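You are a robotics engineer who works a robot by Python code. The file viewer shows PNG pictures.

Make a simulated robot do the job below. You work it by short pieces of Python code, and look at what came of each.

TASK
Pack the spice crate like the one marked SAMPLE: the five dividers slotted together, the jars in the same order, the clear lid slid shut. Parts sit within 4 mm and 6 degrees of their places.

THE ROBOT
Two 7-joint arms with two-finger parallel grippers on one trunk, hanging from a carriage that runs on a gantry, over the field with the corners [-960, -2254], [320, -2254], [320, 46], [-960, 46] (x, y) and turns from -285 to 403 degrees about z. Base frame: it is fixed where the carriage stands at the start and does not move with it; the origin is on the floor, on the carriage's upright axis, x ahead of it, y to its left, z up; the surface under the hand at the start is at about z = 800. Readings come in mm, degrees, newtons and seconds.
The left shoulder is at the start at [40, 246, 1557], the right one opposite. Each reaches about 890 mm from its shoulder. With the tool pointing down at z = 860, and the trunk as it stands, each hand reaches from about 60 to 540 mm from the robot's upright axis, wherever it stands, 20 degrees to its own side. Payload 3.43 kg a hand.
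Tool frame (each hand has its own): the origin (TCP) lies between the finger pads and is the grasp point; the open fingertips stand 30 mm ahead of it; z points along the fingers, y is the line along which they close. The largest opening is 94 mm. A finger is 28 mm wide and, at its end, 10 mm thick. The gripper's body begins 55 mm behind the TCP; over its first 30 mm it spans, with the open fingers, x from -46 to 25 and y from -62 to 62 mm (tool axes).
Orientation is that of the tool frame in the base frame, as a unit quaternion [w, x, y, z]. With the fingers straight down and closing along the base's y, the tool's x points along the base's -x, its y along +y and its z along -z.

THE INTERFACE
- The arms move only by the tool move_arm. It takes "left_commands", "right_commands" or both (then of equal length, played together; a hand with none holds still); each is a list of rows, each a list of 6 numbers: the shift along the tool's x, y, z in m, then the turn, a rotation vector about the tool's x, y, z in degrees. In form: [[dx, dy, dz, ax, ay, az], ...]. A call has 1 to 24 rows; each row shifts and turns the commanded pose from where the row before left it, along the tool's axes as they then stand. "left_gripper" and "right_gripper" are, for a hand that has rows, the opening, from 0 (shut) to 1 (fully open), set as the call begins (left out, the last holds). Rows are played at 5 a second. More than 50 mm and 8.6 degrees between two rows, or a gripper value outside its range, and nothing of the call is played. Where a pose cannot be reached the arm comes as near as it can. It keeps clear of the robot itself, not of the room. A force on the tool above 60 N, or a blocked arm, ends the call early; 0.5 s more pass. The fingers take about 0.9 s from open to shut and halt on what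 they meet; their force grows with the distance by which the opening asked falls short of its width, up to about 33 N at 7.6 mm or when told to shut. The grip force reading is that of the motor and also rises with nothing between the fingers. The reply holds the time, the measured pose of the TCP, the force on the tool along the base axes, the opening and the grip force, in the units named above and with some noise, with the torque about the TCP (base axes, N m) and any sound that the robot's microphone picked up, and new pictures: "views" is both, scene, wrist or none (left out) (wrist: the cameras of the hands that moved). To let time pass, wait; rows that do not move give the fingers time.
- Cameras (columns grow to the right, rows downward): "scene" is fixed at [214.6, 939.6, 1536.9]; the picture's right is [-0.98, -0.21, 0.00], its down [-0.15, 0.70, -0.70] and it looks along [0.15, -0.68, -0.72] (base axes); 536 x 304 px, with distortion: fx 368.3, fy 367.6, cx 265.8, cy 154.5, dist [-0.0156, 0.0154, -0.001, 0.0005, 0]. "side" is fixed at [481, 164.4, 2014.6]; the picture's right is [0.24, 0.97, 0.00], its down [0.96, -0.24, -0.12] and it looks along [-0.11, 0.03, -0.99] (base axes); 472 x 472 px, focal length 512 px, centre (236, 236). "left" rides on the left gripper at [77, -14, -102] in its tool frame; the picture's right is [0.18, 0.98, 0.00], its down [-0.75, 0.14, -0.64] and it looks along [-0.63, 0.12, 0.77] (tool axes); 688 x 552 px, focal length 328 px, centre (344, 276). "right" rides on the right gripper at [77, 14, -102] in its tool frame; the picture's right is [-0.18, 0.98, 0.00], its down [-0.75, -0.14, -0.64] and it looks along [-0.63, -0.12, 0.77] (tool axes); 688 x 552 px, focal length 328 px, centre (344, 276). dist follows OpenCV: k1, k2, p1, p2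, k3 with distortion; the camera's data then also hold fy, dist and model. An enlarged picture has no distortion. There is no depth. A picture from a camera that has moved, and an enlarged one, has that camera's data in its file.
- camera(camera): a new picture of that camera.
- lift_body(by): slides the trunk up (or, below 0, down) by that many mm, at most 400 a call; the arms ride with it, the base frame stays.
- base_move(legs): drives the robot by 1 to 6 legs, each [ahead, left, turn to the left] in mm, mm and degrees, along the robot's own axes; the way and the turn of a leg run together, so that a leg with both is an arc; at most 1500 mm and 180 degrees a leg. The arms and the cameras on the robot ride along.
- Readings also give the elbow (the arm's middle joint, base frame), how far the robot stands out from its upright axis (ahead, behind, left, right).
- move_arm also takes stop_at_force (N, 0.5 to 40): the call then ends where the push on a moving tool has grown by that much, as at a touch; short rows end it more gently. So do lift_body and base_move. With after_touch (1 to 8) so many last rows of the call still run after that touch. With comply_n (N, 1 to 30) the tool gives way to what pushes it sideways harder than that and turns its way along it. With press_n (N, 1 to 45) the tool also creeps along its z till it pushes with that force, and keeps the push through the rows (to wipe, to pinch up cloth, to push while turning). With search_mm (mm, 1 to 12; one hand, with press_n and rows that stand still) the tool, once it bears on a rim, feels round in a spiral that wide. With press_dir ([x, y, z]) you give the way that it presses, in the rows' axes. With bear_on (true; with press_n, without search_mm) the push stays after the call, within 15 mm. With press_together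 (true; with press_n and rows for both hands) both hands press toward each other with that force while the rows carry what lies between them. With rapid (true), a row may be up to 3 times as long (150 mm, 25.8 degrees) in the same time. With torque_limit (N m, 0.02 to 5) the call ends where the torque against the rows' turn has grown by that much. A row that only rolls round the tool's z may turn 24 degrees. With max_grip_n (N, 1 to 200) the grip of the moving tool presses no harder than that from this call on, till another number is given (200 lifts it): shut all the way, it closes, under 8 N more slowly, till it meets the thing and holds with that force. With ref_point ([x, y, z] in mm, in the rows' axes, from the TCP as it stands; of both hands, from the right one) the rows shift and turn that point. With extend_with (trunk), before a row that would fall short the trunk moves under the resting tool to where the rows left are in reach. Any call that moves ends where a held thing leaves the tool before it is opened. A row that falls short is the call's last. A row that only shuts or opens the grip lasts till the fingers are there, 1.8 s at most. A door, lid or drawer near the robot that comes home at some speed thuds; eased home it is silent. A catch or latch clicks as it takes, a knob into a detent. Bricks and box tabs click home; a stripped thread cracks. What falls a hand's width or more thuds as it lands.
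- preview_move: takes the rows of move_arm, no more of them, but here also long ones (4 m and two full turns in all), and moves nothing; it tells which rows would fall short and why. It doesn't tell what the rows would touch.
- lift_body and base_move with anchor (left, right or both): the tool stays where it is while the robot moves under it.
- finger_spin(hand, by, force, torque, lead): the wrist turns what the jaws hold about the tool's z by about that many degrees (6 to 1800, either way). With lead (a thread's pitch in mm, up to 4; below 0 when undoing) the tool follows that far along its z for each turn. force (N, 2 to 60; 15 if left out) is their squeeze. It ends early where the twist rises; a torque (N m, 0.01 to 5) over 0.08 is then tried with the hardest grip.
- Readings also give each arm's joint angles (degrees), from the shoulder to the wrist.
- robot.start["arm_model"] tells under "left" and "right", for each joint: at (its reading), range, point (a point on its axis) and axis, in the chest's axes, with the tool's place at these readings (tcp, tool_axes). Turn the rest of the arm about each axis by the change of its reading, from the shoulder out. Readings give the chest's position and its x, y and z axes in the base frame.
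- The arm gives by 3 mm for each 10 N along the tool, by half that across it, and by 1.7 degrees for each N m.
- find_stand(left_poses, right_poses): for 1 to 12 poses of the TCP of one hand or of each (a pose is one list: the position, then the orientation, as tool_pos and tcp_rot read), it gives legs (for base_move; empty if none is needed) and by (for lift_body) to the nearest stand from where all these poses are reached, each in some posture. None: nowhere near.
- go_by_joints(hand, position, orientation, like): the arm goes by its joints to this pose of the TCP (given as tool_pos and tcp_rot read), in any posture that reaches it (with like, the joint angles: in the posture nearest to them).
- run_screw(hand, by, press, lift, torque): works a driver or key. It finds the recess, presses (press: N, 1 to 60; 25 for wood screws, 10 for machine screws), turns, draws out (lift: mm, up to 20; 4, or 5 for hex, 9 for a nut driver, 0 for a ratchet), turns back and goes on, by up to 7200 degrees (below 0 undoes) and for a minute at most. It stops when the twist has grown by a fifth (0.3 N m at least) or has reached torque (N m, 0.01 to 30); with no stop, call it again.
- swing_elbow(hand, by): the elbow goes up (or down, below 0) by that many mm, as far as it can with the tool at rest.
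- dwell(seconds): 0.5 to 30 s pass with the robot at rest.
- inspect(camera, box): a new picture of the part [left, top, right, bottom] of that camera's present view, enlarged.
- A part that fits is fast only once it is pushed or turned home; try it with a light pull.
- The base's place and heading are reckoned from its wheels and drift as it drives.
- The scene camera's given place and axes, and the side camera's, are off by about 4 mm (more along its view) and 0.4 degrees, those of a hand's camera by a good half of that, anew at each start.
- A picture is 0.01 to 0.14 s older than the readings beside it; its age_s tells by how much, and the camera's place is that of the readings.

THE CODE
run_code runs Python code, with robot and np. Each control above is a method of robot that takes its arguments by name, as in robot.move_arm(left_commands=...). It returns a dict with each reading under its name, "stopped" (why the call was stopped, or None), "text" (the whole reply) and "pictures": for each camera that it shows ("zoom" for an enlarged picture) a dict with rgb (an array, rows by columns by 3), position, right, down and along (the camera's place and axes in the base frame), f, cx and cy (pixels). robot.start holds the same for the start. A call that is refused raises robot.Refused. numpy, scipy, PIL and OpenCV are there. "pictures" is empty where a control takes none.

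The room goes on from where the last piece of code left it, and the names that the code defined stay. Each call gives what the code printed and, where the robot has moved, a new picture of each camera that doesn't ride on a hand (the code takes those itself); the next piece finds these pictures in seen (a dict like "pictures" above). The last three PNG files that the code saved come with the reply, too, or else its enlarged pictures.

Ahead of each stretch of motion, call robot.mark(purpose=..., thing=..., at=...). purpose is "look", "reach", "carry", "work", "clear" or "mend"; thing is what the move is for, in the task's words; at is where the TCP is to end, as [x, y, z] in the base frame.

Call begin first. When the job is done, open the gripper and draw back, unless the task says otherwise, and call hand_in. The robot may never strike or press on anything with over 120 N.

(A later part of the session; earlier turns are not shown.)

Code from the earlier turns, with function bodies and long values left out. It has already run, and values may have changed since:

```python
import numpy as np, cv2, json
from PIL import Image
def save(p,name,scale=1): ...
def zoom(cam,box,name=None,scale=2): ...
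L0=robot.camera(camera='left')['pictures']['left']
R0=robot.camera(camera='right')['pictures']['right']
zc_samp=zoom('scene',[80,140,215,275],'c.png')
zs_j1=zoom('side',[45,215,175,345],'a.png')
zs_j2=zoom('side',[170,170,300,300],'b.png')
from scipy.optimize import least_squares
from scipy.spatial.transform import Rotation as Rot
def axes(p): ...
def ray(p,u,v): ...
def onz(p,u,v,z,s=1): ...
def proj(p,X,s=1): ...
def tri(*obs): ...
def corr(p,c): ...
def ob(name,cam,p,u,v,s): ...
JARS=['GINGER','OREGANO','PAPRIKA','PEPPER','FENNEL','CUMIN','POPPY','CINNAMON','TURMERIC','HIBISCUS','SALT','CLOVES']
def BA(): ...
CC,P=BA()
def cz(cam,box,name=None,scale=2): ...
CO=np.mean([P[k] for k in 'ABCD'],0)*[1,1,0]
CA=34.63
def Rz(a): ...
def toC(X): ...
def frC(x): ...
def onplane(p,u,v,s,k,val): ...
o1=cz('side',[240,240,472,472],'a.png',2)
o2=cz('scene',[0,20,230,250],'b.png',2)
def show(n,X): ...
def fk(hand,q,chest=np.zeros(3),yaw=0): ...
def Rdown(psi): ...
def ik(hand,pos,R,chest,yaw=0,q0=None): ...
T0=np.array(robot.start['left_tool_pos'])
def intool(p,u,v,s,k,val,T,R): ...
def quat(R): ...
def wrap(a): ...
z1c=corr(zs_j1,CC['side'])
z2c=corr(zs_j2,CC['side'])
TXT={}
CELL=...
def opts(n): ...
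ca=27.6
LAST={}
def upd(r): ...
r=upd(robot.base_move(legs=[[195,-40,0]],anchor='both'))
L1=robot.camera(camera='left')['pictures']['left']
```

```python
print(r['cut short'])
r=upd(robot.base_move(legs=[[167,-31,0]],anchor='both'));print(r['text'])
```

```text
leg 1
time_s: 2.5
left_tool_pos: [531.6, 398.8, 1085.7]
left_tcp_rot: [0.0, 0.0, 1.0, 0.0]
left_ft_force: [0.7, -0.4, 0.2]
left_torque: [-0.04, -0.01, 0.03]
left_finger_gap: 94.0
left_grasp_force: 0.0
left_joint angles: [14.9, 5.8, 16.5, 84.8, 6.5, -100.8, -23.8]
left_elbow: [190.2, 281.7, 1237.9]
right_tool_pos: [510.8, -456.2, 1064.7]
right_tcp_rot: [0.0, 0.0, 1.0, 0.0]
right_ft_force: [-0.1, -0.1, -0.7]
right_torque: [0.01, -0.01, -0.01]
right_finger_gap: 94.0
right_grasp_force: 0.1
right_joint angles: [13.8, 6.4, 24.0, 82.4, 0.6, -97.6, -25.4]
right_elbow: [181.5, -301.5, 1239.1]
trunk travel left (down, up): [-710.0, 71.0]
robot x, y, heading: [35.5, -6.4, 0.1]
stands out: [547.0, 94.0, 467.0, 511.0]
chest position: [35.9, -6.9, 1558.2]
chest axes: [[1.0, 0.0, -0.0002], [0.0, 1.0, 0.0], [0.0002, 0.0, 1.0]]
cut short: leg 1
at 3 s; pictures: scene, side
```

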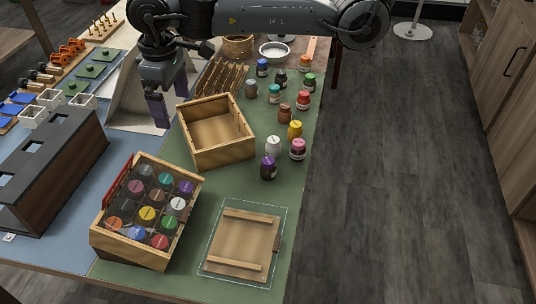

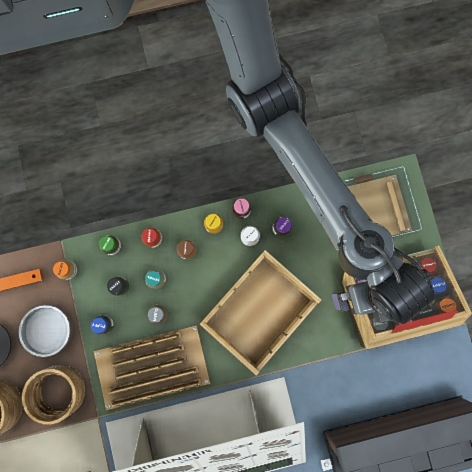

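```python
from scipy.interpolate import CubicSpline
def psi_of(R): return np.degrees(np.arctan2(-R[0,1],R[1,1]))
def rows_from(poses,p0,R0):
    rows=[]
    for p,R in poses:
        d=R0.T@(p-p0)/1000;rv=Rot.from_matrix(R0.T@R).as_rotvec(degrees=True)
        rows.append([float(x) for x in np.r_[d,rv]]);p0,R0=p,R
    return rows
def smooth(pts,rad=30):
    # polyline with rounded corners, densely sampled
    pts=[np.array(p,float) for p in pts];out=[pts[0]]
    for i in range(1,len(pts)-1):
        a,b,c=pts[i-1:i+2];r_=rad[i-1] if hasattr(rad,'__len__') else rad
        la,lc=np.linalg.norm(b-a),np.linalg.norm(c-b)
        s=b+(a-b)/la*min(r_,la*(1 if i==1 else .5));e=b+(c-b)/lc*min(r_,lc*(1 if i==len(pts)-2 else .5))
        out+=[(1-t)**2*s+2*t*(1-t)*b+t*t*e for t in np.linspace(0,1,12)]
    out.append(pts[-1]);out=np.array(out)
    L=np.r_[0,np.cumsum(np.linalg.norm(np.diff(out,axis=0),axis=1))]
    return out,L
def plan(p0,R0,pts,dpsi,Rend,rad=30,step=44,rwin=(0,1),nmin=2,rstep=8.3):
    # rwin: the share of the path's length over which the hand turns
    out,L=smooth([p0]+list(pts),rad)
    S=np.linspace(0,1,600);pos=np.stack([np.interp(S*L[-1],L,out[:,k]) for k in range(3)],1)
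    fr=np.clip((S-rwin[0])/(rwin[1]-rwin[0]),0,1)
    ease=np.clip(np.minimum(S,1-S)*L[-1]/60+.45,0,1)
    cost=np.r_[0,np.cumsum(np.maximum(np.diff(S)*L[-1]/(step*ease[1:]),np.diff(fr)*abs(dpsi)/rstep))]
    n=max(nmin,int(np.ceil(cost[-1])))
    E=Rot.from_matrix((Rz(dpsi)@R0).T@Rend).as_rotvec();poses=[]
    for c in np.linspace(0,cost[-1],n+1)[1:]:
        s=np.interp(c,cost,S);f=np.interp(s,S,fr)
        poses.append((np.array([np.interp(s,S,pos[:,k]) for k in range(3)]),Rz(dpsi*f)@R0@Rot.from_rotvec(E*s).as_matrix()))
    return rows_from(poses,p0,R0)
rowsL=plan(LAST['p'],LAST['R'],[[420,165,1075]],34.6,Rdown(34.6))
n=len(rowsL);dR=Rdown(0).T@np.array([-175,40,10])/1000
rowsR=[list(dR/n)+[0,0,0]]*n
print(n,robot.preview_move(left_commands=rowsL,right_commands=rowsR)['text'])
robot.mark(purpose='reach',thing='spice crate',at=[585,125,885])
r=upd(robot.move_arm(left_commands=rowsL,right_commands=rowsR,left_gripper=40/94));print(r['text'])
r=upd(robot.base_move(legs=[[160,-33,0]]));print(r['text'])
V1=robot.camera(camera='left')['pictures']['left'];V1['T']=LAST['p'].copy();save(V1,'a.png',1.5)
print(r['left_tcp_rot'],psi_of(LAST['R']),V1['position'],V1['right'].tolist())
```

```text
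7 left hand would fall short: row 2, 3, 4, 5, 6, 7 (row 2: the arm would meet the robot's body; short by 31.0 mm and 4.0 degrees; another posture of the arm reaches the last pose; with extend_with the robot looks for a place from which the rows are in reach)
time_s: 4.3
left_tool_pos: [513.6, 365.0, 1085.6]
left_tcp_rot: [-0.002, -0.044, 0.999, 0.0]
left_ft_force: [0.0, 0.0, -0.5]
left_torque: [0.0, 0.02, 0.02]
left_finger_gap: 40.1
left_grasp_force: 0.2
left_joint angles: [12.0, 9.2, 2.4, 87.7, 39.2, -103.4, -37.6]
left_elbow: [172.1, 295.9, 1237.2]
left hand out of reach, approached as far as the arm can: row 2 (row 2: the arm would meet the robot's body; short by 32.0 mm and 4.0 degrees)
right_tool_pos: [461.9, -447.4, 1070.5]
right_tcp_rot: [0.0, 0.0, 1.0, 0.0]
right_ft_force: [-0.4, -0.7, -0.7]
right_torque: [-0.01, -0.01, -0.03]
right_finger_gap: 94.0
right_grasp_force: 0.1
right_joint angles: [6.2, 3.1, 26.2, 93.8, 0.2, -100.7, -26.6]
right_elbow: [138.0, -284.7, 1226.5]
left joints allow a turn about the tool's z of: [210.0, 0.0]
right joints allow a turn about the tool's z of: [0.0, -200.0]
trunk travel left (down, up): [-710.0, 71.0]
robot x, y, heading: [35.4, -6.4, 0.1]
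stands out: [534.0, 94.0, 426.0, 501.0]
chest position: [36.0, -7.0, 1558.6]
chest axes: [[1.0, 0.0, -0.0001], [0.0, 1.0, 0.0], [0.0001, 0.0, 1.0]]
time_s: 6.0
left_tool_pos: [673.1, 332.5, 1085.0]
left_tcp_rot: [-0.002, -0.045, 0.999, 0.0]
left_ft_force: [1.2, 0.4, -0.4]
left_torque: [0.05, 0.02, -0.02]
left_finger_gap: 40.1
left_grasp_force: 0.0
left_joint angles: [12.0, 9.2, 2.5, 87.7, 39.1, -103.4, -37.7]
left_elbow: [331.7, 261.3, 1238.0]
right_tool_pos: [623.6, -479.7, 1071.9]
right_tcp_rot: [0.0, -0.001, 1.0, 0.0]
right_ft_force: [0.7, 0.0, 0.4]
right_torque: [-0.03, 0.0, 0.0]
right_finger_gap: 94.0
right_grasp_force: 0.1
right_joint angles: [6.2, 3.1, 26.2, 93.7, 0.2, -100.7, -26.6]
right_elbow: [299.5, -319.5, 1226.1]
trunk travel left (down, up): [-711.0, 70.0]
robot x, y, heading: [194.3, -39.0, -0.1]
stands out: [534.0, 94.0, 426.0, 501.0]
chest position: [195.1, -40.0, 1557.8]
chest axes: [[1.0, 0.0019, 0.0001], [-0.0019, 1.0, 0.0], [-0.0001, 0.0, 1.0]]
[-0.002, -0.045, 0.999, 0.0] 5.158274395866237 [ 599.3  311.  1187.4] [-0.2724, 0.9622, 0.0021]
at 6 s; pictures: scene, side, a.png
```

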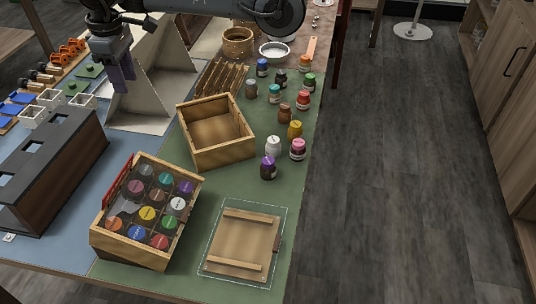

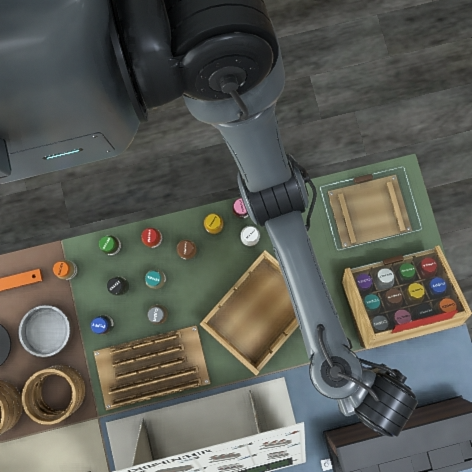

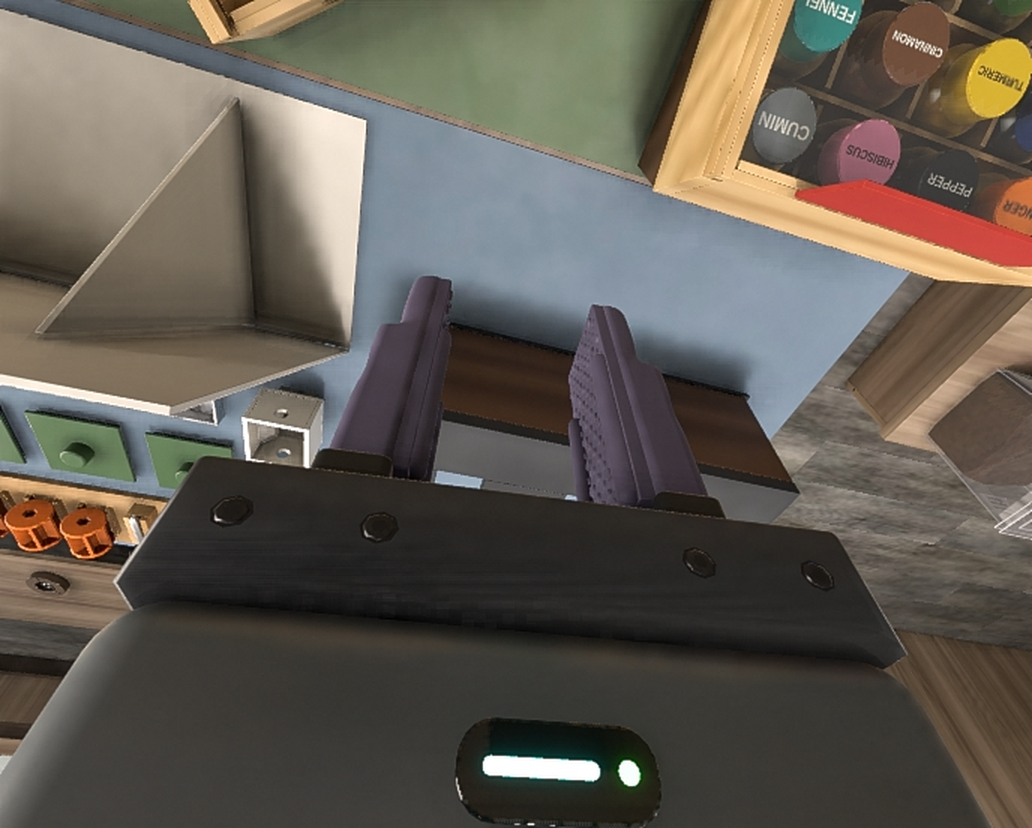

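```python
R1=robot.camera(camera='right')['pictures']['right'];save(R1,'a.png',1.5)
zs_lid2=cz('side',[310,155,430,260],'b.png')
zs_samp=cz('side',[335,235,472,360],'c.png')
for ch in ([195,-40,1557],[195,-40,1520],[195,-40,1490]):
    ch=np.array(ch,float);print(ch)
    for n,p,psi in [('l2',[648,-60,860],90),('l2 up',[648,-60,950],90),('s1 up',[535,-60,950],90),('crate',[526,210,860],28),('crate up',[526,210,965],28),('cum',[477,-18,965],0),('ging',[326,-203,875],0),('lid',[283,524,850],90),('lidin',[731,319,900],-62)]:
        q,e=ik('left',np.array(p,float),Rdown(psi),ch);print('  ',n,q.round(0),round(e,1))
```

```text
[ 195.  -40. 1557.]
   l2 [ 34. -20. -27.  10.   0. -49. 123.] 3.0
   l2 up [ 17. -12. -31.  57.   6. -77. 117.] 0.0
   s1 up [  2.  -2. -42.  79.   1. -82. 130.] 0.0
   crate [-10.  -3.   3.  78.   6. -67.  19.] 0.0
   crate up [-16.  -1.  -0. 100.   5. -84.  23.] 0.0
   cum [ -7.   7. -42.  95.  -2. -85.  45.] 0.0
   ging [ -3. -13. -72.  55.  16. -66.  58.] 0.0
   lid [ -4.  -4.  78.  70.  -8. -65.  20.] 0.0
   lidin [ 31.   6.  12.  32.   3. -63. -78.] 0.0
[ 195.  -40. 1520.]
   l2 [ 21. -16. -27.  39.   9. -65. 113.] 0.0
   l2 up [ 15. -10. -32.  66.   2. -84. 121.] 0.0
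   s1 up [  1.  -1. -41.  87.  -3. -88. 134.] 0.0
   crate [-13.  -2.   2.  86.   6. -73.  20.] 0.0
   crate up [-17.   0.  -0. 107.   5. -90.  24.] 0.0
   cum [ -8.   7. -41. 101.  -6. -91.  48.] 0.0
   ging [ -0.  -9. -76.  67.   9. -75.  68.] 0.0
   lid [ -1.  -7.  81.  80.  -1. -72.  10.] 0.0
   lidin [ 25.   5.  13.  47.   4. -73. -79.] 0.0
[ 195.  -40. 1490.]
   l2 [ 18. -13. -29.  50.   8. -72. 115.] 0.0
   l2 up [ 15.  -9. -32.  72.  -1. -89. 123.] 0.0
   s1 up [  1.  -1. -40.  92.  -6. -93. 136.] 0.0
   crate [-15.  -1.   1.  93.   6. -78.  21.] 0.0
   crate up [-17.   1.  -1. 112.   4. -95.  25.] 0.0
   cum [ -9.   6. -40. 106.  -8. -96.  48.] 0.0
   ging [  1.  -6. -77.  74.   2. -80.  76.] 0.0
   lid [  0.  -9.  82.  86.   6. -77.   2.] 0.0
   lidin [ 23.   4.  12.  56.   5. -79. -80.] 0.0
at 6 s; pictures: a.png, b.png, c.png
```

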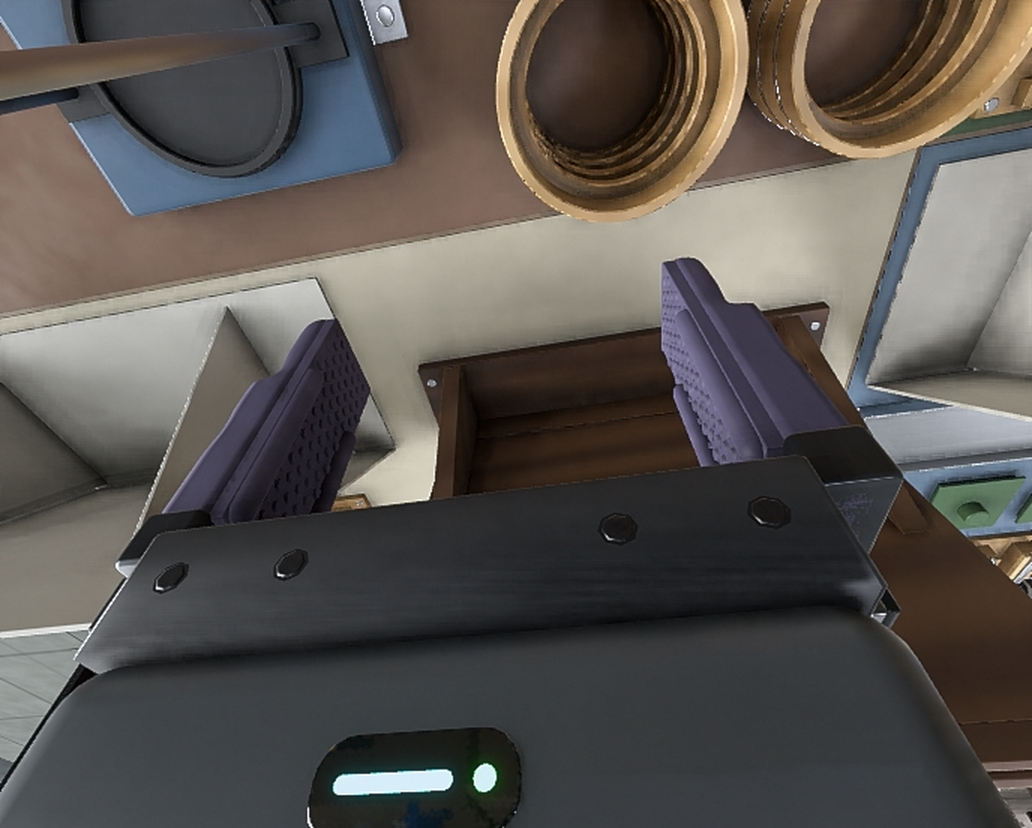

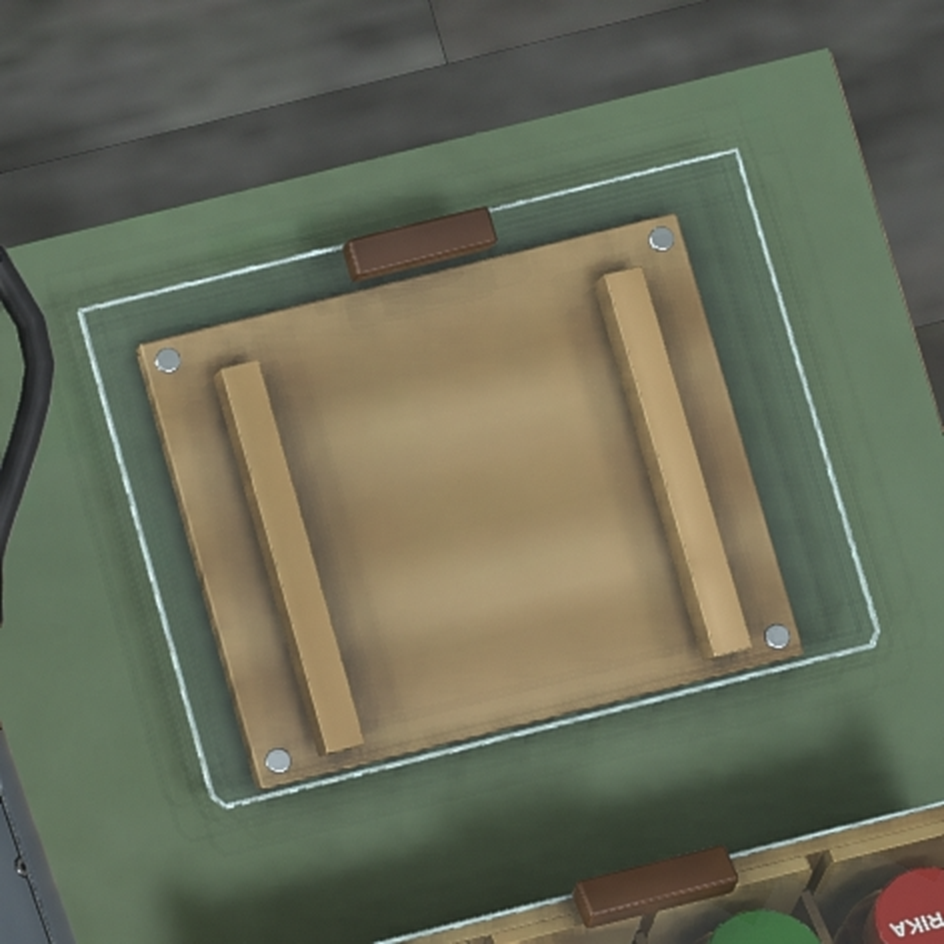

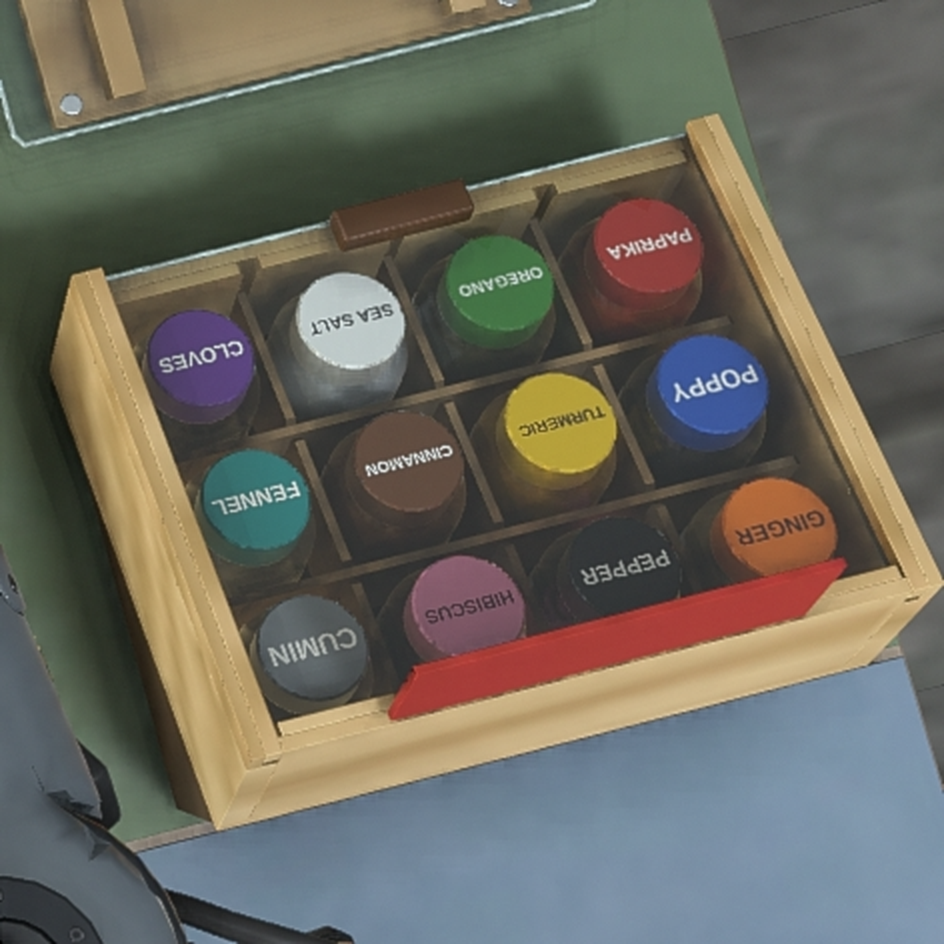

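```python
print('rod',tri((R0,352,247,1.5),(R1,314,32,1.5)))
print('board top',tri((o1,260,742,2),(corr(V1,CC['left']),171,413,1.5)),'rib top',tri((corr(V1,CC['left']),37,333,1.5),(corr(L0,CC['left']),48,534,1.5)))
print('sign',tri((zs_samp,843,560,2),(corr(zc_samp,CC['scene']),331,269,2)),tri((zs_samp,413,667,2),(corr(zc_samp,CC['scene']),475,57,2)))
r=upd(robot.lift_body(by=-60));print(r['text'])
V2=robot.camera(camera='left')['pictures']['left'];V2['T']=LAST['p'].copy()
tg=frC([0,-103.5,945]);print(tg)
rows=plan(LAST['p'],LAST['R'],[[590,150,975],tg],34.6-psi_of(LAST['R']),Rdown(34.6))
print(len(rows),robot.preview_move(left_commands=rows)['text'])
```

```text
rod (array([ 538.65, -573.09,  843.11]), [1.2, 1.2])
board top (array([ 726.02,  230.03, 1064.95]), [0.2, 0.2]) rib top (array([ 756.55,  144.4 , 1004.71]), [0.7, 0.7])
sign (array([614.08, 590.54, 974.66]), [1.3, 1.3]) (array([613.33, 460.38, 974.2 ]), [0.7, 0.7])
time_s: 7.3
left_tool_pos: [673.6, 332.0, 1025.2]
left_tcp_rot: [-0.001, -0.045, 0.999, 0.001]
left_ft_force: [0.0, -0.3, -0.4]
left_torque: [0.0, 0.01, 0.01]
left_finger_gap: 40.1
left_grasp_force: 0.1
left_joint angles: [12.0, 9.2, 2.5, 87.9, 38.8, -103.5, -37.3]
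left_elbow: [334.8, 262.2, 1176.8]
right_tool_pos: [623.9, -478.1, 1012.1]
right_tcp_rot: [0.0, -0.001, 1.0, 0.0]
right_ft_force: [-0.6, -0.3, -0.4]
right_torque: [-0.01, -0.01, -0.02]
right_finger_gap: 94.0
right_grasp_force: 0.1
right_joint angles: [6.2, 3.1, 26.3, 93.8, 0.1, -100.7, -26.5]
right_elbow: [300.1, -317.0, 1163.4]
trunk travel left (down, up): [-651.0, 130.0]
robot x, y, heading: [194.8, -39.1, -0.1]
stands out: [534.0, 94.0, 426.0, 501.0]
chest position: [195.7, -40.1, 1496.8]
chest axes: [[1.0, 0.0019, 0.0001], [-0.0019, 1.0, -0.0001], [-0.0001, 0.0001, 1.0]]
[585.03 125.36 945.  ]
7 left hand would fall short: row 1, 2, 3, 4, 5 (row 1: the arm would meet the robot's body; short by 20.0 mm and 2.0 degrees; another posture of the arm reaches the last pose; with extend_with the robot looks for a place from which the rows are in reach)
at 7 s; pictures: scene, side
```

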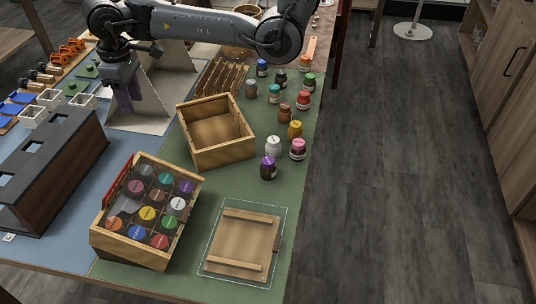

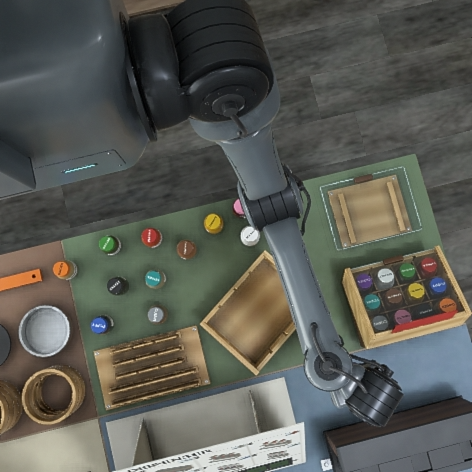

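```python
def mv(rows,grip=None,**kw):
    t=robot.preview_move(left_commands=rows)['text']
    if 'every row is in reach' not in t: raise RuntimeError(t)
    if grip is not None: kw['left_gripper']=grip/94
    r=upd(robot.move_arm(left_commands=rows,**kw))
    print(len(rows),'rows; t',r['time_s'],'pos',r['left_tool_pos'],'psi %.2f'%psi_of(LAST['R']),'F',r['left_ft_force'],'T',r['left_torque'],'gap',r['left_finger_gap'],r['left_grasp_force'],'q',r['left_joint angles'],'chest',r['chest position'][2],'stopped',r['stopped'])
    std=('time_s','left_t','left_f','left_g','left_joint a','left_elbow','right','trunk','robot x','stands out','chest','left joints')
    for l in r['text'].split('\n'):
        if not l.startswith(std): print('   >>',l)
    return r
tg=frC([0,-103.5,935])
for pts in ([[672,328,975],[610,270,950],tg],[[672,330,960],[610,270,935],tg],[[668,320,970],tg]):
    rows=plan(LAST['p'],LAST['R'],pts,34.6-psi_of(LAST['R']),Rdown(34.6),rwin=(.2,1))
    print(len(rows),robot.preview_move(left_commands=rows)['text'])
```

```text
7 every row is in reach
8 every row is in reach
7 every row is in reach
at 7 s; pictures: scene, side
```

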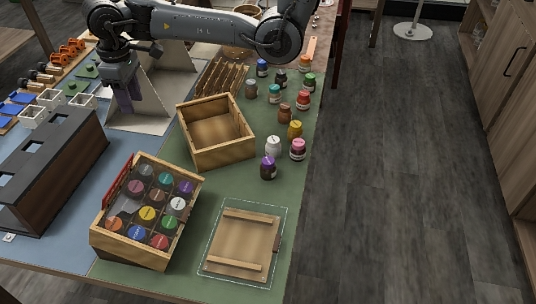

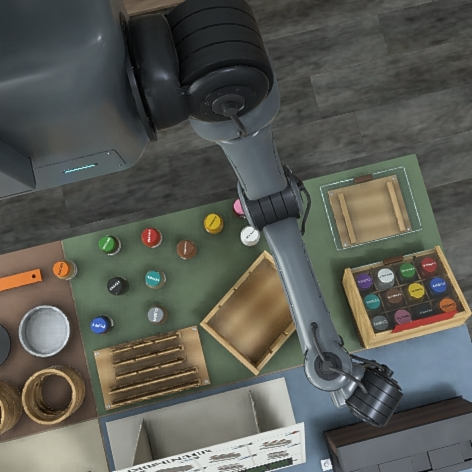

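```python
robot.mark(purpose='reach',thing='spice crate',at=[585,125,885])
rows=plan(LAST['p'],LAST['R'],[[672,328,975],[610,270,950],tg],34.6-psi_of(LAST['R']),Rdown(34.6),rwin=(.2,1))
r=mv(rows)
VIEWS={}
def hv(name,fn='a.png',box=None):
    p=(robot.camera(camera='left')['pictures']['left'] if box is None else robot.inspect(camera='left',box=box)['pictures']['zoom'])
    p['T']=LAST['p'].copy();p['Rt']=LAST['R'].copy();VIEWS[name]=p
    if fn: save(p,fn,1.5)
    return p
V3=hv('V3')
print(r['left_tcp_rot'])
for p in (L0,V1,V2,V3):
    T=p.get('T',T0);print(((p['position']-T)@axes(p)).round(2))
```

```text
7 rows; t 9.2 pos [585.8, 126.2, 935.7] psi 34.44 F [-0.4, 0.0, 1.1] T [-0.03, -0.02, -0.04] gap 40.1 0.1 q [0.3, -0.3, -23.9, 89.3, 61.5, -89.5, -3.2] chest 1496.8 stopped None
[0.002, -0.296, 0.955, 0.001]
[   0.87    5.77 -127.56]
[  -0.37    6.47 -127.88]
[  -0.96    6.59 -128.  ]
[  -0.98    6.77 -128.  ]
at 9 s; pictures: scene, side, a.png
```

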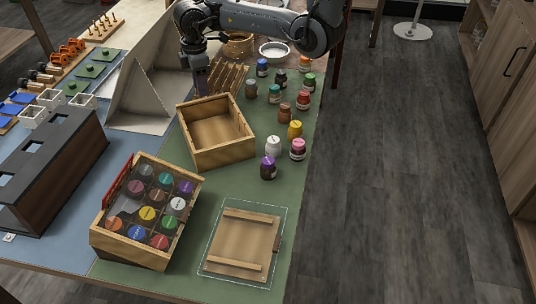

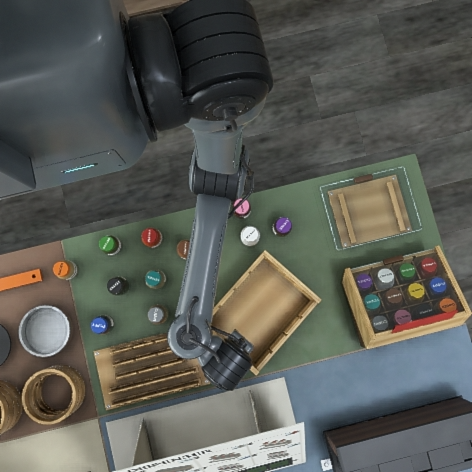

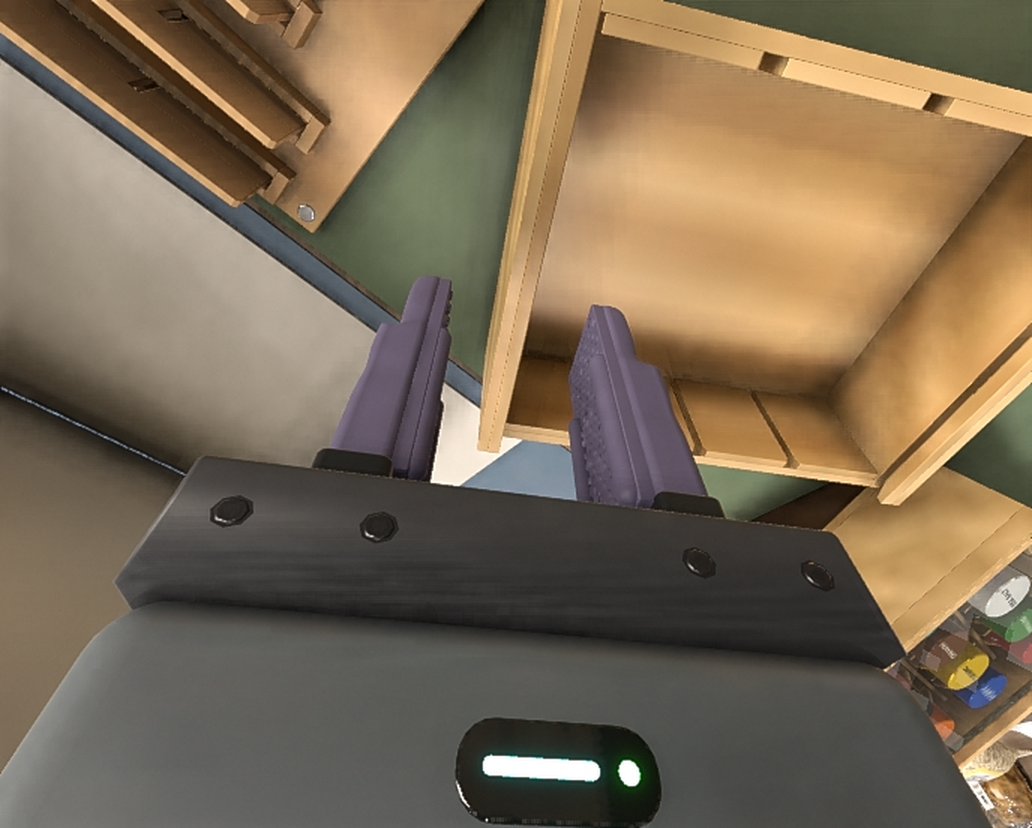

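```python
Rm=Rot.from_matrix(np.array([p['Rt'].T@axes(p) for p in (V1,V2,V3)]+[Rdown(0).T@axes(L0)])).mean().as_matrix()
for p in (V1,V2,V3): print((p['position']-p['T'])@p['Rt'],Rot.from_matrix(Rm.T@p['Rt'].T@axes(p)).as_rotvec(degrees=True))
print(Rm.round(4).tolist(),V1['position'],V2['position'])
# hand-eye correction in the camera's own axes
def hcorr(p,h):
    q=dict(p);A=axes(p);R=A@Rot.from_rotvec(np.radians(h[3:])).as_matrix()
    q['right'],q['down'],q['along']=R.T;q['position']=np.array(p['position'])+A@h[:3];return q
HE=np.r_[CC['left'][:3]@axes(L0),CC['left'][3:]@axes(L0)];print(HE)
ZT,ZF,ZB=875.4,864.0,804.5
def crate_edges(full=True):
    E=[]
    for s in (1,-1):
        E+=[((-82.7,s*108.3,ZT),(82.7,s*108.3,ZT)),((-73,s*98.5,ZT),(82.7,s*98.5,ZT)),((82.7,s*98.5,ZT),(82.7,s*108.3,ZT))]
    E+=[((-82.7,-108.3,ZT),(-82.7,108.3,ZT)),((82.7,-98,ZF),(82.7,98,ZF))]
    for a,b in [(-98,-53.7),(-46.3,-3.7),(3.7,46.3),(53.7,98)]:
        E+=[((73.6,a,ZF),(73.6,b,ZF)),((-73.6,a,ZT),(-73.6,b,ZT))]
    for u in (-53.7,-46.3,-3.7,3.7,46.3,53.7):
        E+=[((73.6,u,ZF),(78,u,ZF)),((-73.6,u,ZT),(-78,u,ZT))]
    return np.array(E,float)
def place(E,c): return E@Rz(c[2]).T+np.array([c[0],c[1],c[3] if len(c)>3 else 0])
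def overlay(p,E,fn,s=1.5,pts=(),col=(255,0,0),crop=None):
    im=np.array(Image.fromarray(p['rgb'].astype(np.uint8)).resize((int(p['rgb'].shape[1]*s),int(p['rgb'].shape[0]*s)),Image.LANCZOS))
    A=axes(p)
    for a,b in E:
        t=np.linspace(0,1,20)[:,None];X=a+(b-a)*t;X=X[((X-p['position'])@A)[:,2]>20]
        if len(X)>1:
            uv=np.clip(proj(p,X,s)-.5,-5000,5000);cv2.polylines(im,[(uv*16).round().astype(np.int32)],False,col,1,cv2.LINE_AA,4)
    for X in pts:
        uv=proj(p,X,s)-.5
        if np.all(np.abs(uv)<5000): cv2.circle(im,tuple(int(x) for x in (uv*16).round()),32,(0,255,255),1,cv2.LINE_AA,4)
    if crop: im=im[crop[1]:crop[3],crop[0]:crop[2]]
    Image.fromarray(im).save(fn)
CR=np.array([CO[0],CO[1],CA])
overlay(hcorr(V3,HE),place(crate_edges(),CR),'a.png',1.5,pts=[P['rs++']])
V3a=hv('V3a','b.png',[0,0,260,200])
V3b=hv('V3b','c.png',[300,160,620,360])
```

```text
Traceback (most recent call last):
  File "code23", line 2, in <module>
    Rm=Rot.from_matrix(np.array([p['Rt'].T@axes(p) for p in (V1,V2,V3)]+[Rdown(0).T@axes(L0)])).mean().as_matrix()
                                 ~^^^^^^
KeyError: 'Rt'
at 9 s; pictures: none, as the robot has not moved
```

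```python
def qR(q): return Rot.from_quat([q[1],q[2],q[3],q[0]]).as_matrix()
V1['Rt']=qR([-0.002,-0.045,0.999,0]);V2['Rt']=qR([-0.001,-0.045,0.999,0.001])
Rm=Rot.from_matrix(np.array([p['Rt'].T@axes(p) for p in (V1,V2,V3)]+[Rdown(0).T@axes(L0)])).mean().as_matrix()
for p in (V1,V2,V3): print((p['position']-p['T'])@p['Rt'],Rot.from_matrix(Rm.T@p['Rt'].T@axes(p)).as_rotvec(degrees=True))
print(Rm.round(4).tolist(),V1['position'],V2['position'])
def hcorr(p,h):
    q=dict(p);A=axes(p);R=A@Rot.from_rotvec(np.radians(h[3:])).as_matrix()
    q['right'],q['down'],q['along']=R.T;q['position']=np.array(p['position'])+A@h[:3];return q
HE=np.r_[CC['left'][:3]@axes(L0),CC['left'][3:]@axes(L0)];print(HE)
ZT,ZF,ZB=875.4,864.0,804.5
def crate_edges(full=True):
    E=[]
    for s in (1,-1):
        E+=[((-82.7,s*108.3,ZT),(82.7,s*108.3,ZT)),((-73,s*98.5,ZT),(82.7,s*98.5,ZT)),((82.7,s*98.5,ZT),(82.7,s*108.3,ZT))]
    E+=[((-82.7,-108.3,ZT),(-82.7,108.3,ZT)),((82.7,-98,ZF),(82.7,98,ZF))]
    for a,b in [(-98,-53.7),(-46.3,-3.7),(3.7,46.3),(53.7,98)]:
        E+=[((73.6,a,ZF),(73.6,b,ZF)),((-73.6,a,ZT),(-73.6,b,ZT))]
    for u in (-53.7,-46.3,-3.7,3.7,46.3,53.7):
        E+=[((73.6,u,ZF),(78,u,ZF)),((-73.6,u,ZT),(-78,u,ZT))]
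    return np.array(E,float)
def place(E,c): return E@Rz(c[2]).T+np.array([c[0],c[1],c[3] if len(c)>3 else 0])
def overlay(p,E,fn,s=1.5,pts=(),col=(255,0,0),crop=None):
    im=np.array(Image.fromarray(p['rgb'].astype(np.uint8)).resize((int(p['rgb'].shape[1]*s),int(p['rgb'].shape[0]*s)),Image.LANCZOS))
    A=axes(p)
    for a,b in E:
        t=np.linspace(0,1,20)[:,None];X=a+(b-a)*t;X=X[((X-p['position'])@A)[:,2]>20]
        if len(X)>1:
            uv=np.clip(proj(p,X,s)-.5,-5000,5000);cv2.polylines(im,[(uv*16).round().astype(np.int32)],False,col,1,cv2.LINE_AA,4)
    for X in pts:
        uv=proj(p,X,s)-.5
        if np.all(np.abs(uv)<5000): cv2.circle(im,tuple(int(x) for x in (uv*16).round()),32,(0,255,255),1,cv2.LINE_AA,4)
    if crop: im=im[crop[1]:crop[3],crop[0]:crop[2]]
    Image.fromarray(im).save(fn)
CR=np.array([CO[0],CO[1],CA])
overlay(hcorr(V3,HE),place(crate_edges(),CR),'a.png',1.5,pts=[P['rs++']])
V3a=hv('V3a','b.png',[0,0,250,200])
V3b=hv('V3b','c.png',[300,130,620,386])
```

```text
[  75.84  -14.76 -102.1 ] [-0.08  0.06  0.07]
[  75.55  -14.77 -102.49] [ 0.07 -0.17 -0.03]
[  75.36  -15.35 -102.54] [0.03 0.09 0.05]
[[0.185, -0.7536, -0.6308], [0.9827, 0.1421, 0.1185], [0.0003, -0.6418, 0.7669]] [ 599.3  311.  1187.4] [ 599.9  310.3 1127.8]
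[-1.2  -0.93 -0.46 -0.1  -0.05  0.15]
at 9 s; pictures: a.png, b.png, c.png
```

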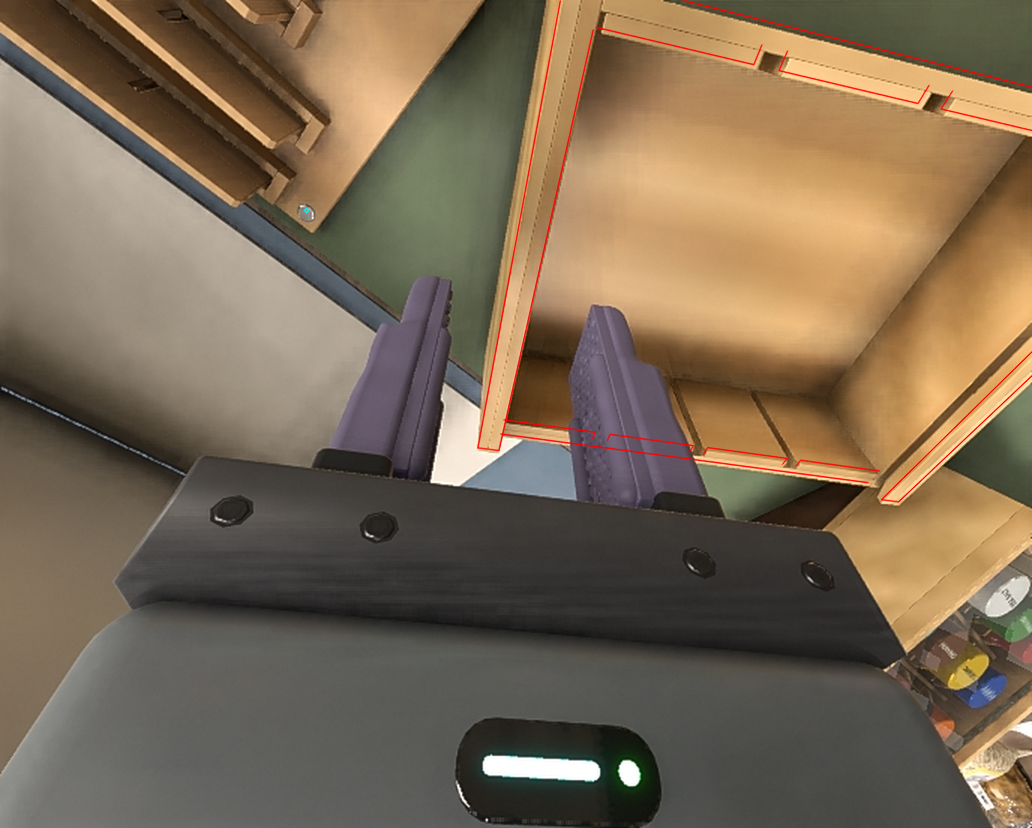

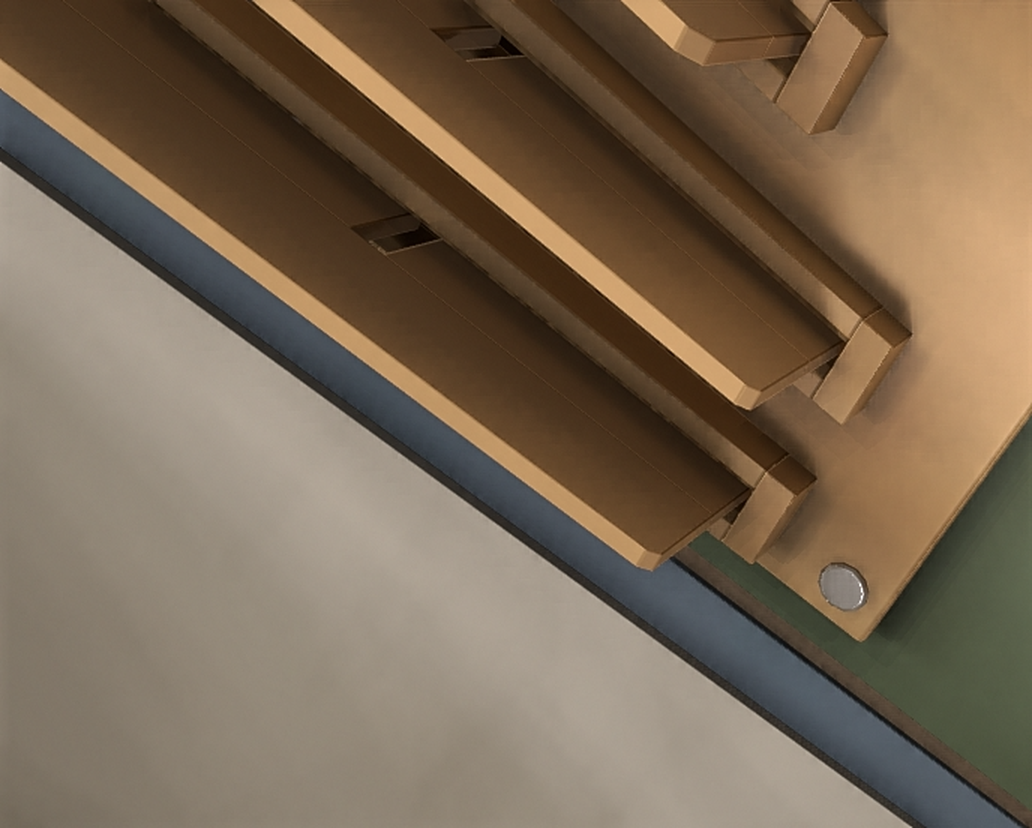

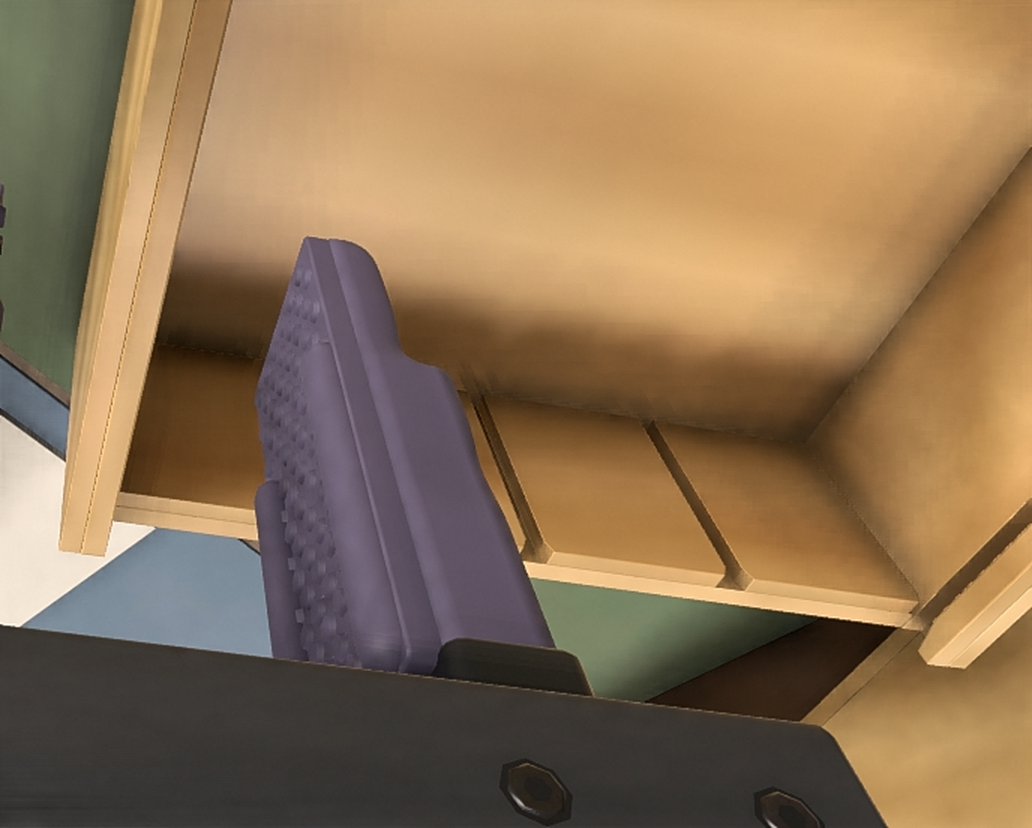

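```python
def go(pts,psi,grip=None,Rend=None,rad=30,step=44,rwin=(0,1),nmin=2,dpsi=None,tail=0,**kw):
    Rend=Rdown(psi) if Rend is None else Rend
    d=wrap(psi-psi_of(LAST['R'])) if dpsi is None else dpsi+wrap(psi-psi_of(LAST['R'])-dpsi)
    rows=plan(LAST['p'],LAST['R'],pts,d,Rend,rad,step,rwin,nmin)+[[0]*6]*tail
    return mv(rows,grip,**kw)
def fingers(g,**kw):
    r=upd(robot.move_arm(left_commands=[[0]*6],left_gripper=g/94,**kw))
    print('grip: pos',r['left_tool_pos'],'psi %.2f'%psi_of(LAST['R']),'F',r['left_ft_force'],'T',r['left_torque'],'gap',r['left_finger_gap'],r['left_grasp_force'],r['stopped']);return r
r=go([frC([0,-103.5,887])],34.6,stop_at_force=8)
V4=hv('V4','a.png')
assert r['stopped'] is None
r=fingers(0,max_grip_n=25)
V5=hv('V5','b.png')
```

```text
2 rows; t 11.2 pos [583.3, 125.3, 908.2] psi 34.91 F [-0.1, 1.1, 0.7] T [0.0, 0.03, -0.01] gap 40.1 0.0 q [-0.9, -7.0, -16.1, 84.5, 58.7, -81.7, -7.5] chest 1497.2 stopped stopped in row 2 (left hand): the force on the tool changed by as much as was asked; the commanded pose now lies on the row's line, as far along as the tool got
   >> stopped in row 2 (left hand): the force on the tool changed by as much as was asked; the commanded pose now lies on the row's line, as far along as the tool got
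Traceback (most recent call last):
  File "code25", line 12, in <module>
    assert r['stopped'] is None
           ^^^^^^^^^^^^^^^^^^^^
AssertionError
at 11 s; pictures: scene, side, a.png
```

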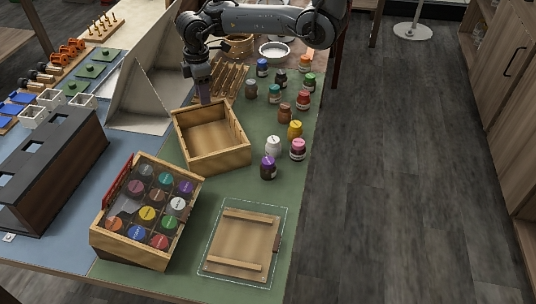

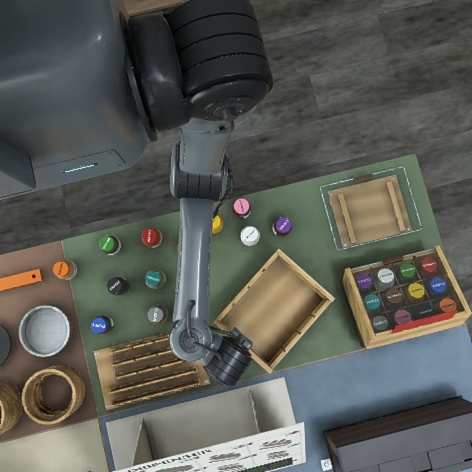

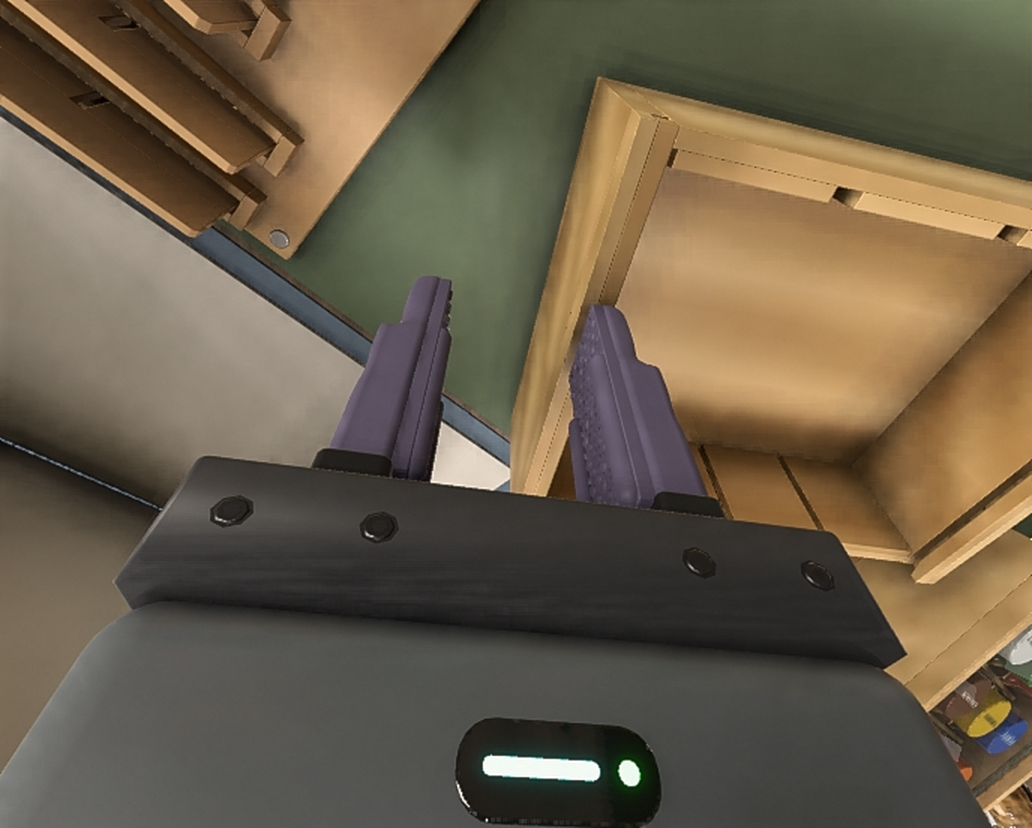

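```python
print(r['text'])
from scipy.ndimage import map_coordinates, gaussian_filter
def edge_obs(p,E,rng=4,ds=3,mask=None,thr=2.0,sig=0.8):
    # for points along the model edges find the nearest strong image edge along the normal
    im=gaussian_filter(p['rgb'].astype(float),(sig,sig,0));H,W=im.shape[:2];A=axes(p);out=[]
    for ei,(a,b) in enumerate(E):
        n=max(2,int(np.linalg.norm(b-a)/ds))
        for t in (np.arange(n)+.5)/n:
            X=a+(b-a)*t
            if ((X-p['position'])@A)[2]<30: continue
            uv=proj(p,X);d=proj(p,X+(b-a)/np.linalg.norm(b-a))-uv;d/=np.linalg.norm(d);nr=np.array([-d[1],d[0]])
            if not(rng+2<uv[0]<W-rng-2 and rng+2<uv[1]<H-rng-2): continue
            if mask is not None and mask[int(uv[1]),int(uv[0])]: continue
            s=np.arange(-rng-.5,rng+.51,.25);g=0
            pr=np.zeros((len(s),3))
            for k in (-1,0,1):
                q=uv+s[:,None]*nr+k*d-.5
                pr+=np.stack([map_coordinates(im[...,c],[q[:,1],q[:,0]],order=1,mode='nearest') for c in range(3)],1)/3
            g=np.linalg.norm(pr[4:]-pr[:-4],axis=1);sm=s[2:-2];i=np.argmax(g)
            if g[i]<thr*3 or i in(0,len(g)-1): continue
            lo,hi=max(0,i-3),min(len(g),i+4);w=np.clip(g[lo:hi]-.6*g[i],0,None)
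            out.append((ei,t,uv+nr*(w@sm[lo:hi]/w.sum()),nr))
    return out
def fit(views,Efun,x0,rngs=(5,3,2),prior=None,verbose=True,**kw):
    # views: list of (picture, mask, weight); Efun(x) gives the edges
    x=np.array(x0,float)
    for rng in rngs:
        O=[]
        for p,m,w in views:
            o=edge_obs(p,Efun(x),rng=rng,mask=m,**kw)
            if o: O.append((p,w,np.array([a[0] for a in o]),np.array([a[1] for a in o]),np.array([a[2] for a in o]),np.array([a[3] for a in o])))
        def f(x):
            E=Efun(x);r=[]
            for p,w,ei,t,uv,nr in O:
                X=E[ei,0]+(E[ei,1]-E[ei,0])*t[:,None];r.append(w*((proj(p,X)-uv)*nr).sum(1))
            if prior is not None: r.append((x-x0)/prior)
            return np.concatenate(r)
        s=least_squares(f,x,loss='cauchy',f_scale=.6);x=s.x
    if verbose: print('fit',x.round(2),'n',[len(o[2]) for o in O],'med',np.median(np.abs(s.fun)).round(2))
    return x
zs=cz('side',[205,240,345,380],'a.png');zc=cz('scene',[160,90,265,185],'b.png')
```

```text
time_s: 11.2
left_tool_pos: [583.3, 125.3, 908.2]
left_tcp_rot: [-0.001, -0.3, 0.954, 0.002]
left_ft_force: [-0.1, 1.1, 0.7]
left_torque: [0.0, 0.03, -0.01]
left_finger_gap: 40.1
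left_grasp_force: 0.0
left_joint angles: [-0.9, -7.0, -16.1, 84.5, 58.7, -81.7, -7.5]
left_elbow: [262.0, 157.1, 1162.3]
right_tool_pos: [623.8, -478.0, 1011.7]
right_tcp_rot: [0.0, -0.001, 1.0, 0.0]
right_ft_force: [0.4, 0.7, -0.1]
right_torque: [0.0, -0.03, 0.0]
right_finger_gap: 94.0
right_grasp_force: 0.0
right_joint angles: [6.2, 3.1, 26.3, 93.7, 0.1, -100.6, -26.5]
right_elbow: [300.1, -317.0, 1163.4]
left joints allow a turn about the tool's z of: [360.0, -20.0]
trunk travel left (down, up): [-651.0, 130.0]
robot x, y, heading: [194.8, -39.1, -0.1]
stands out: [479.0, 94.0, 310.0, 501.0]
chest position: [195.6, -40.1, 1497.2]
chest axes: [[1.0, 0.0019, 0.0001], [-0.0019, 1.0, 0.0001], [-0.0001, -0.0001, 1.0]]
stopped in row 2 (left hand): the force on the tool changed by as much as was asked; the commanded pose now lies on the row's line, as far along as the tool got
at 11 s; pictures: a.png, b.png
```

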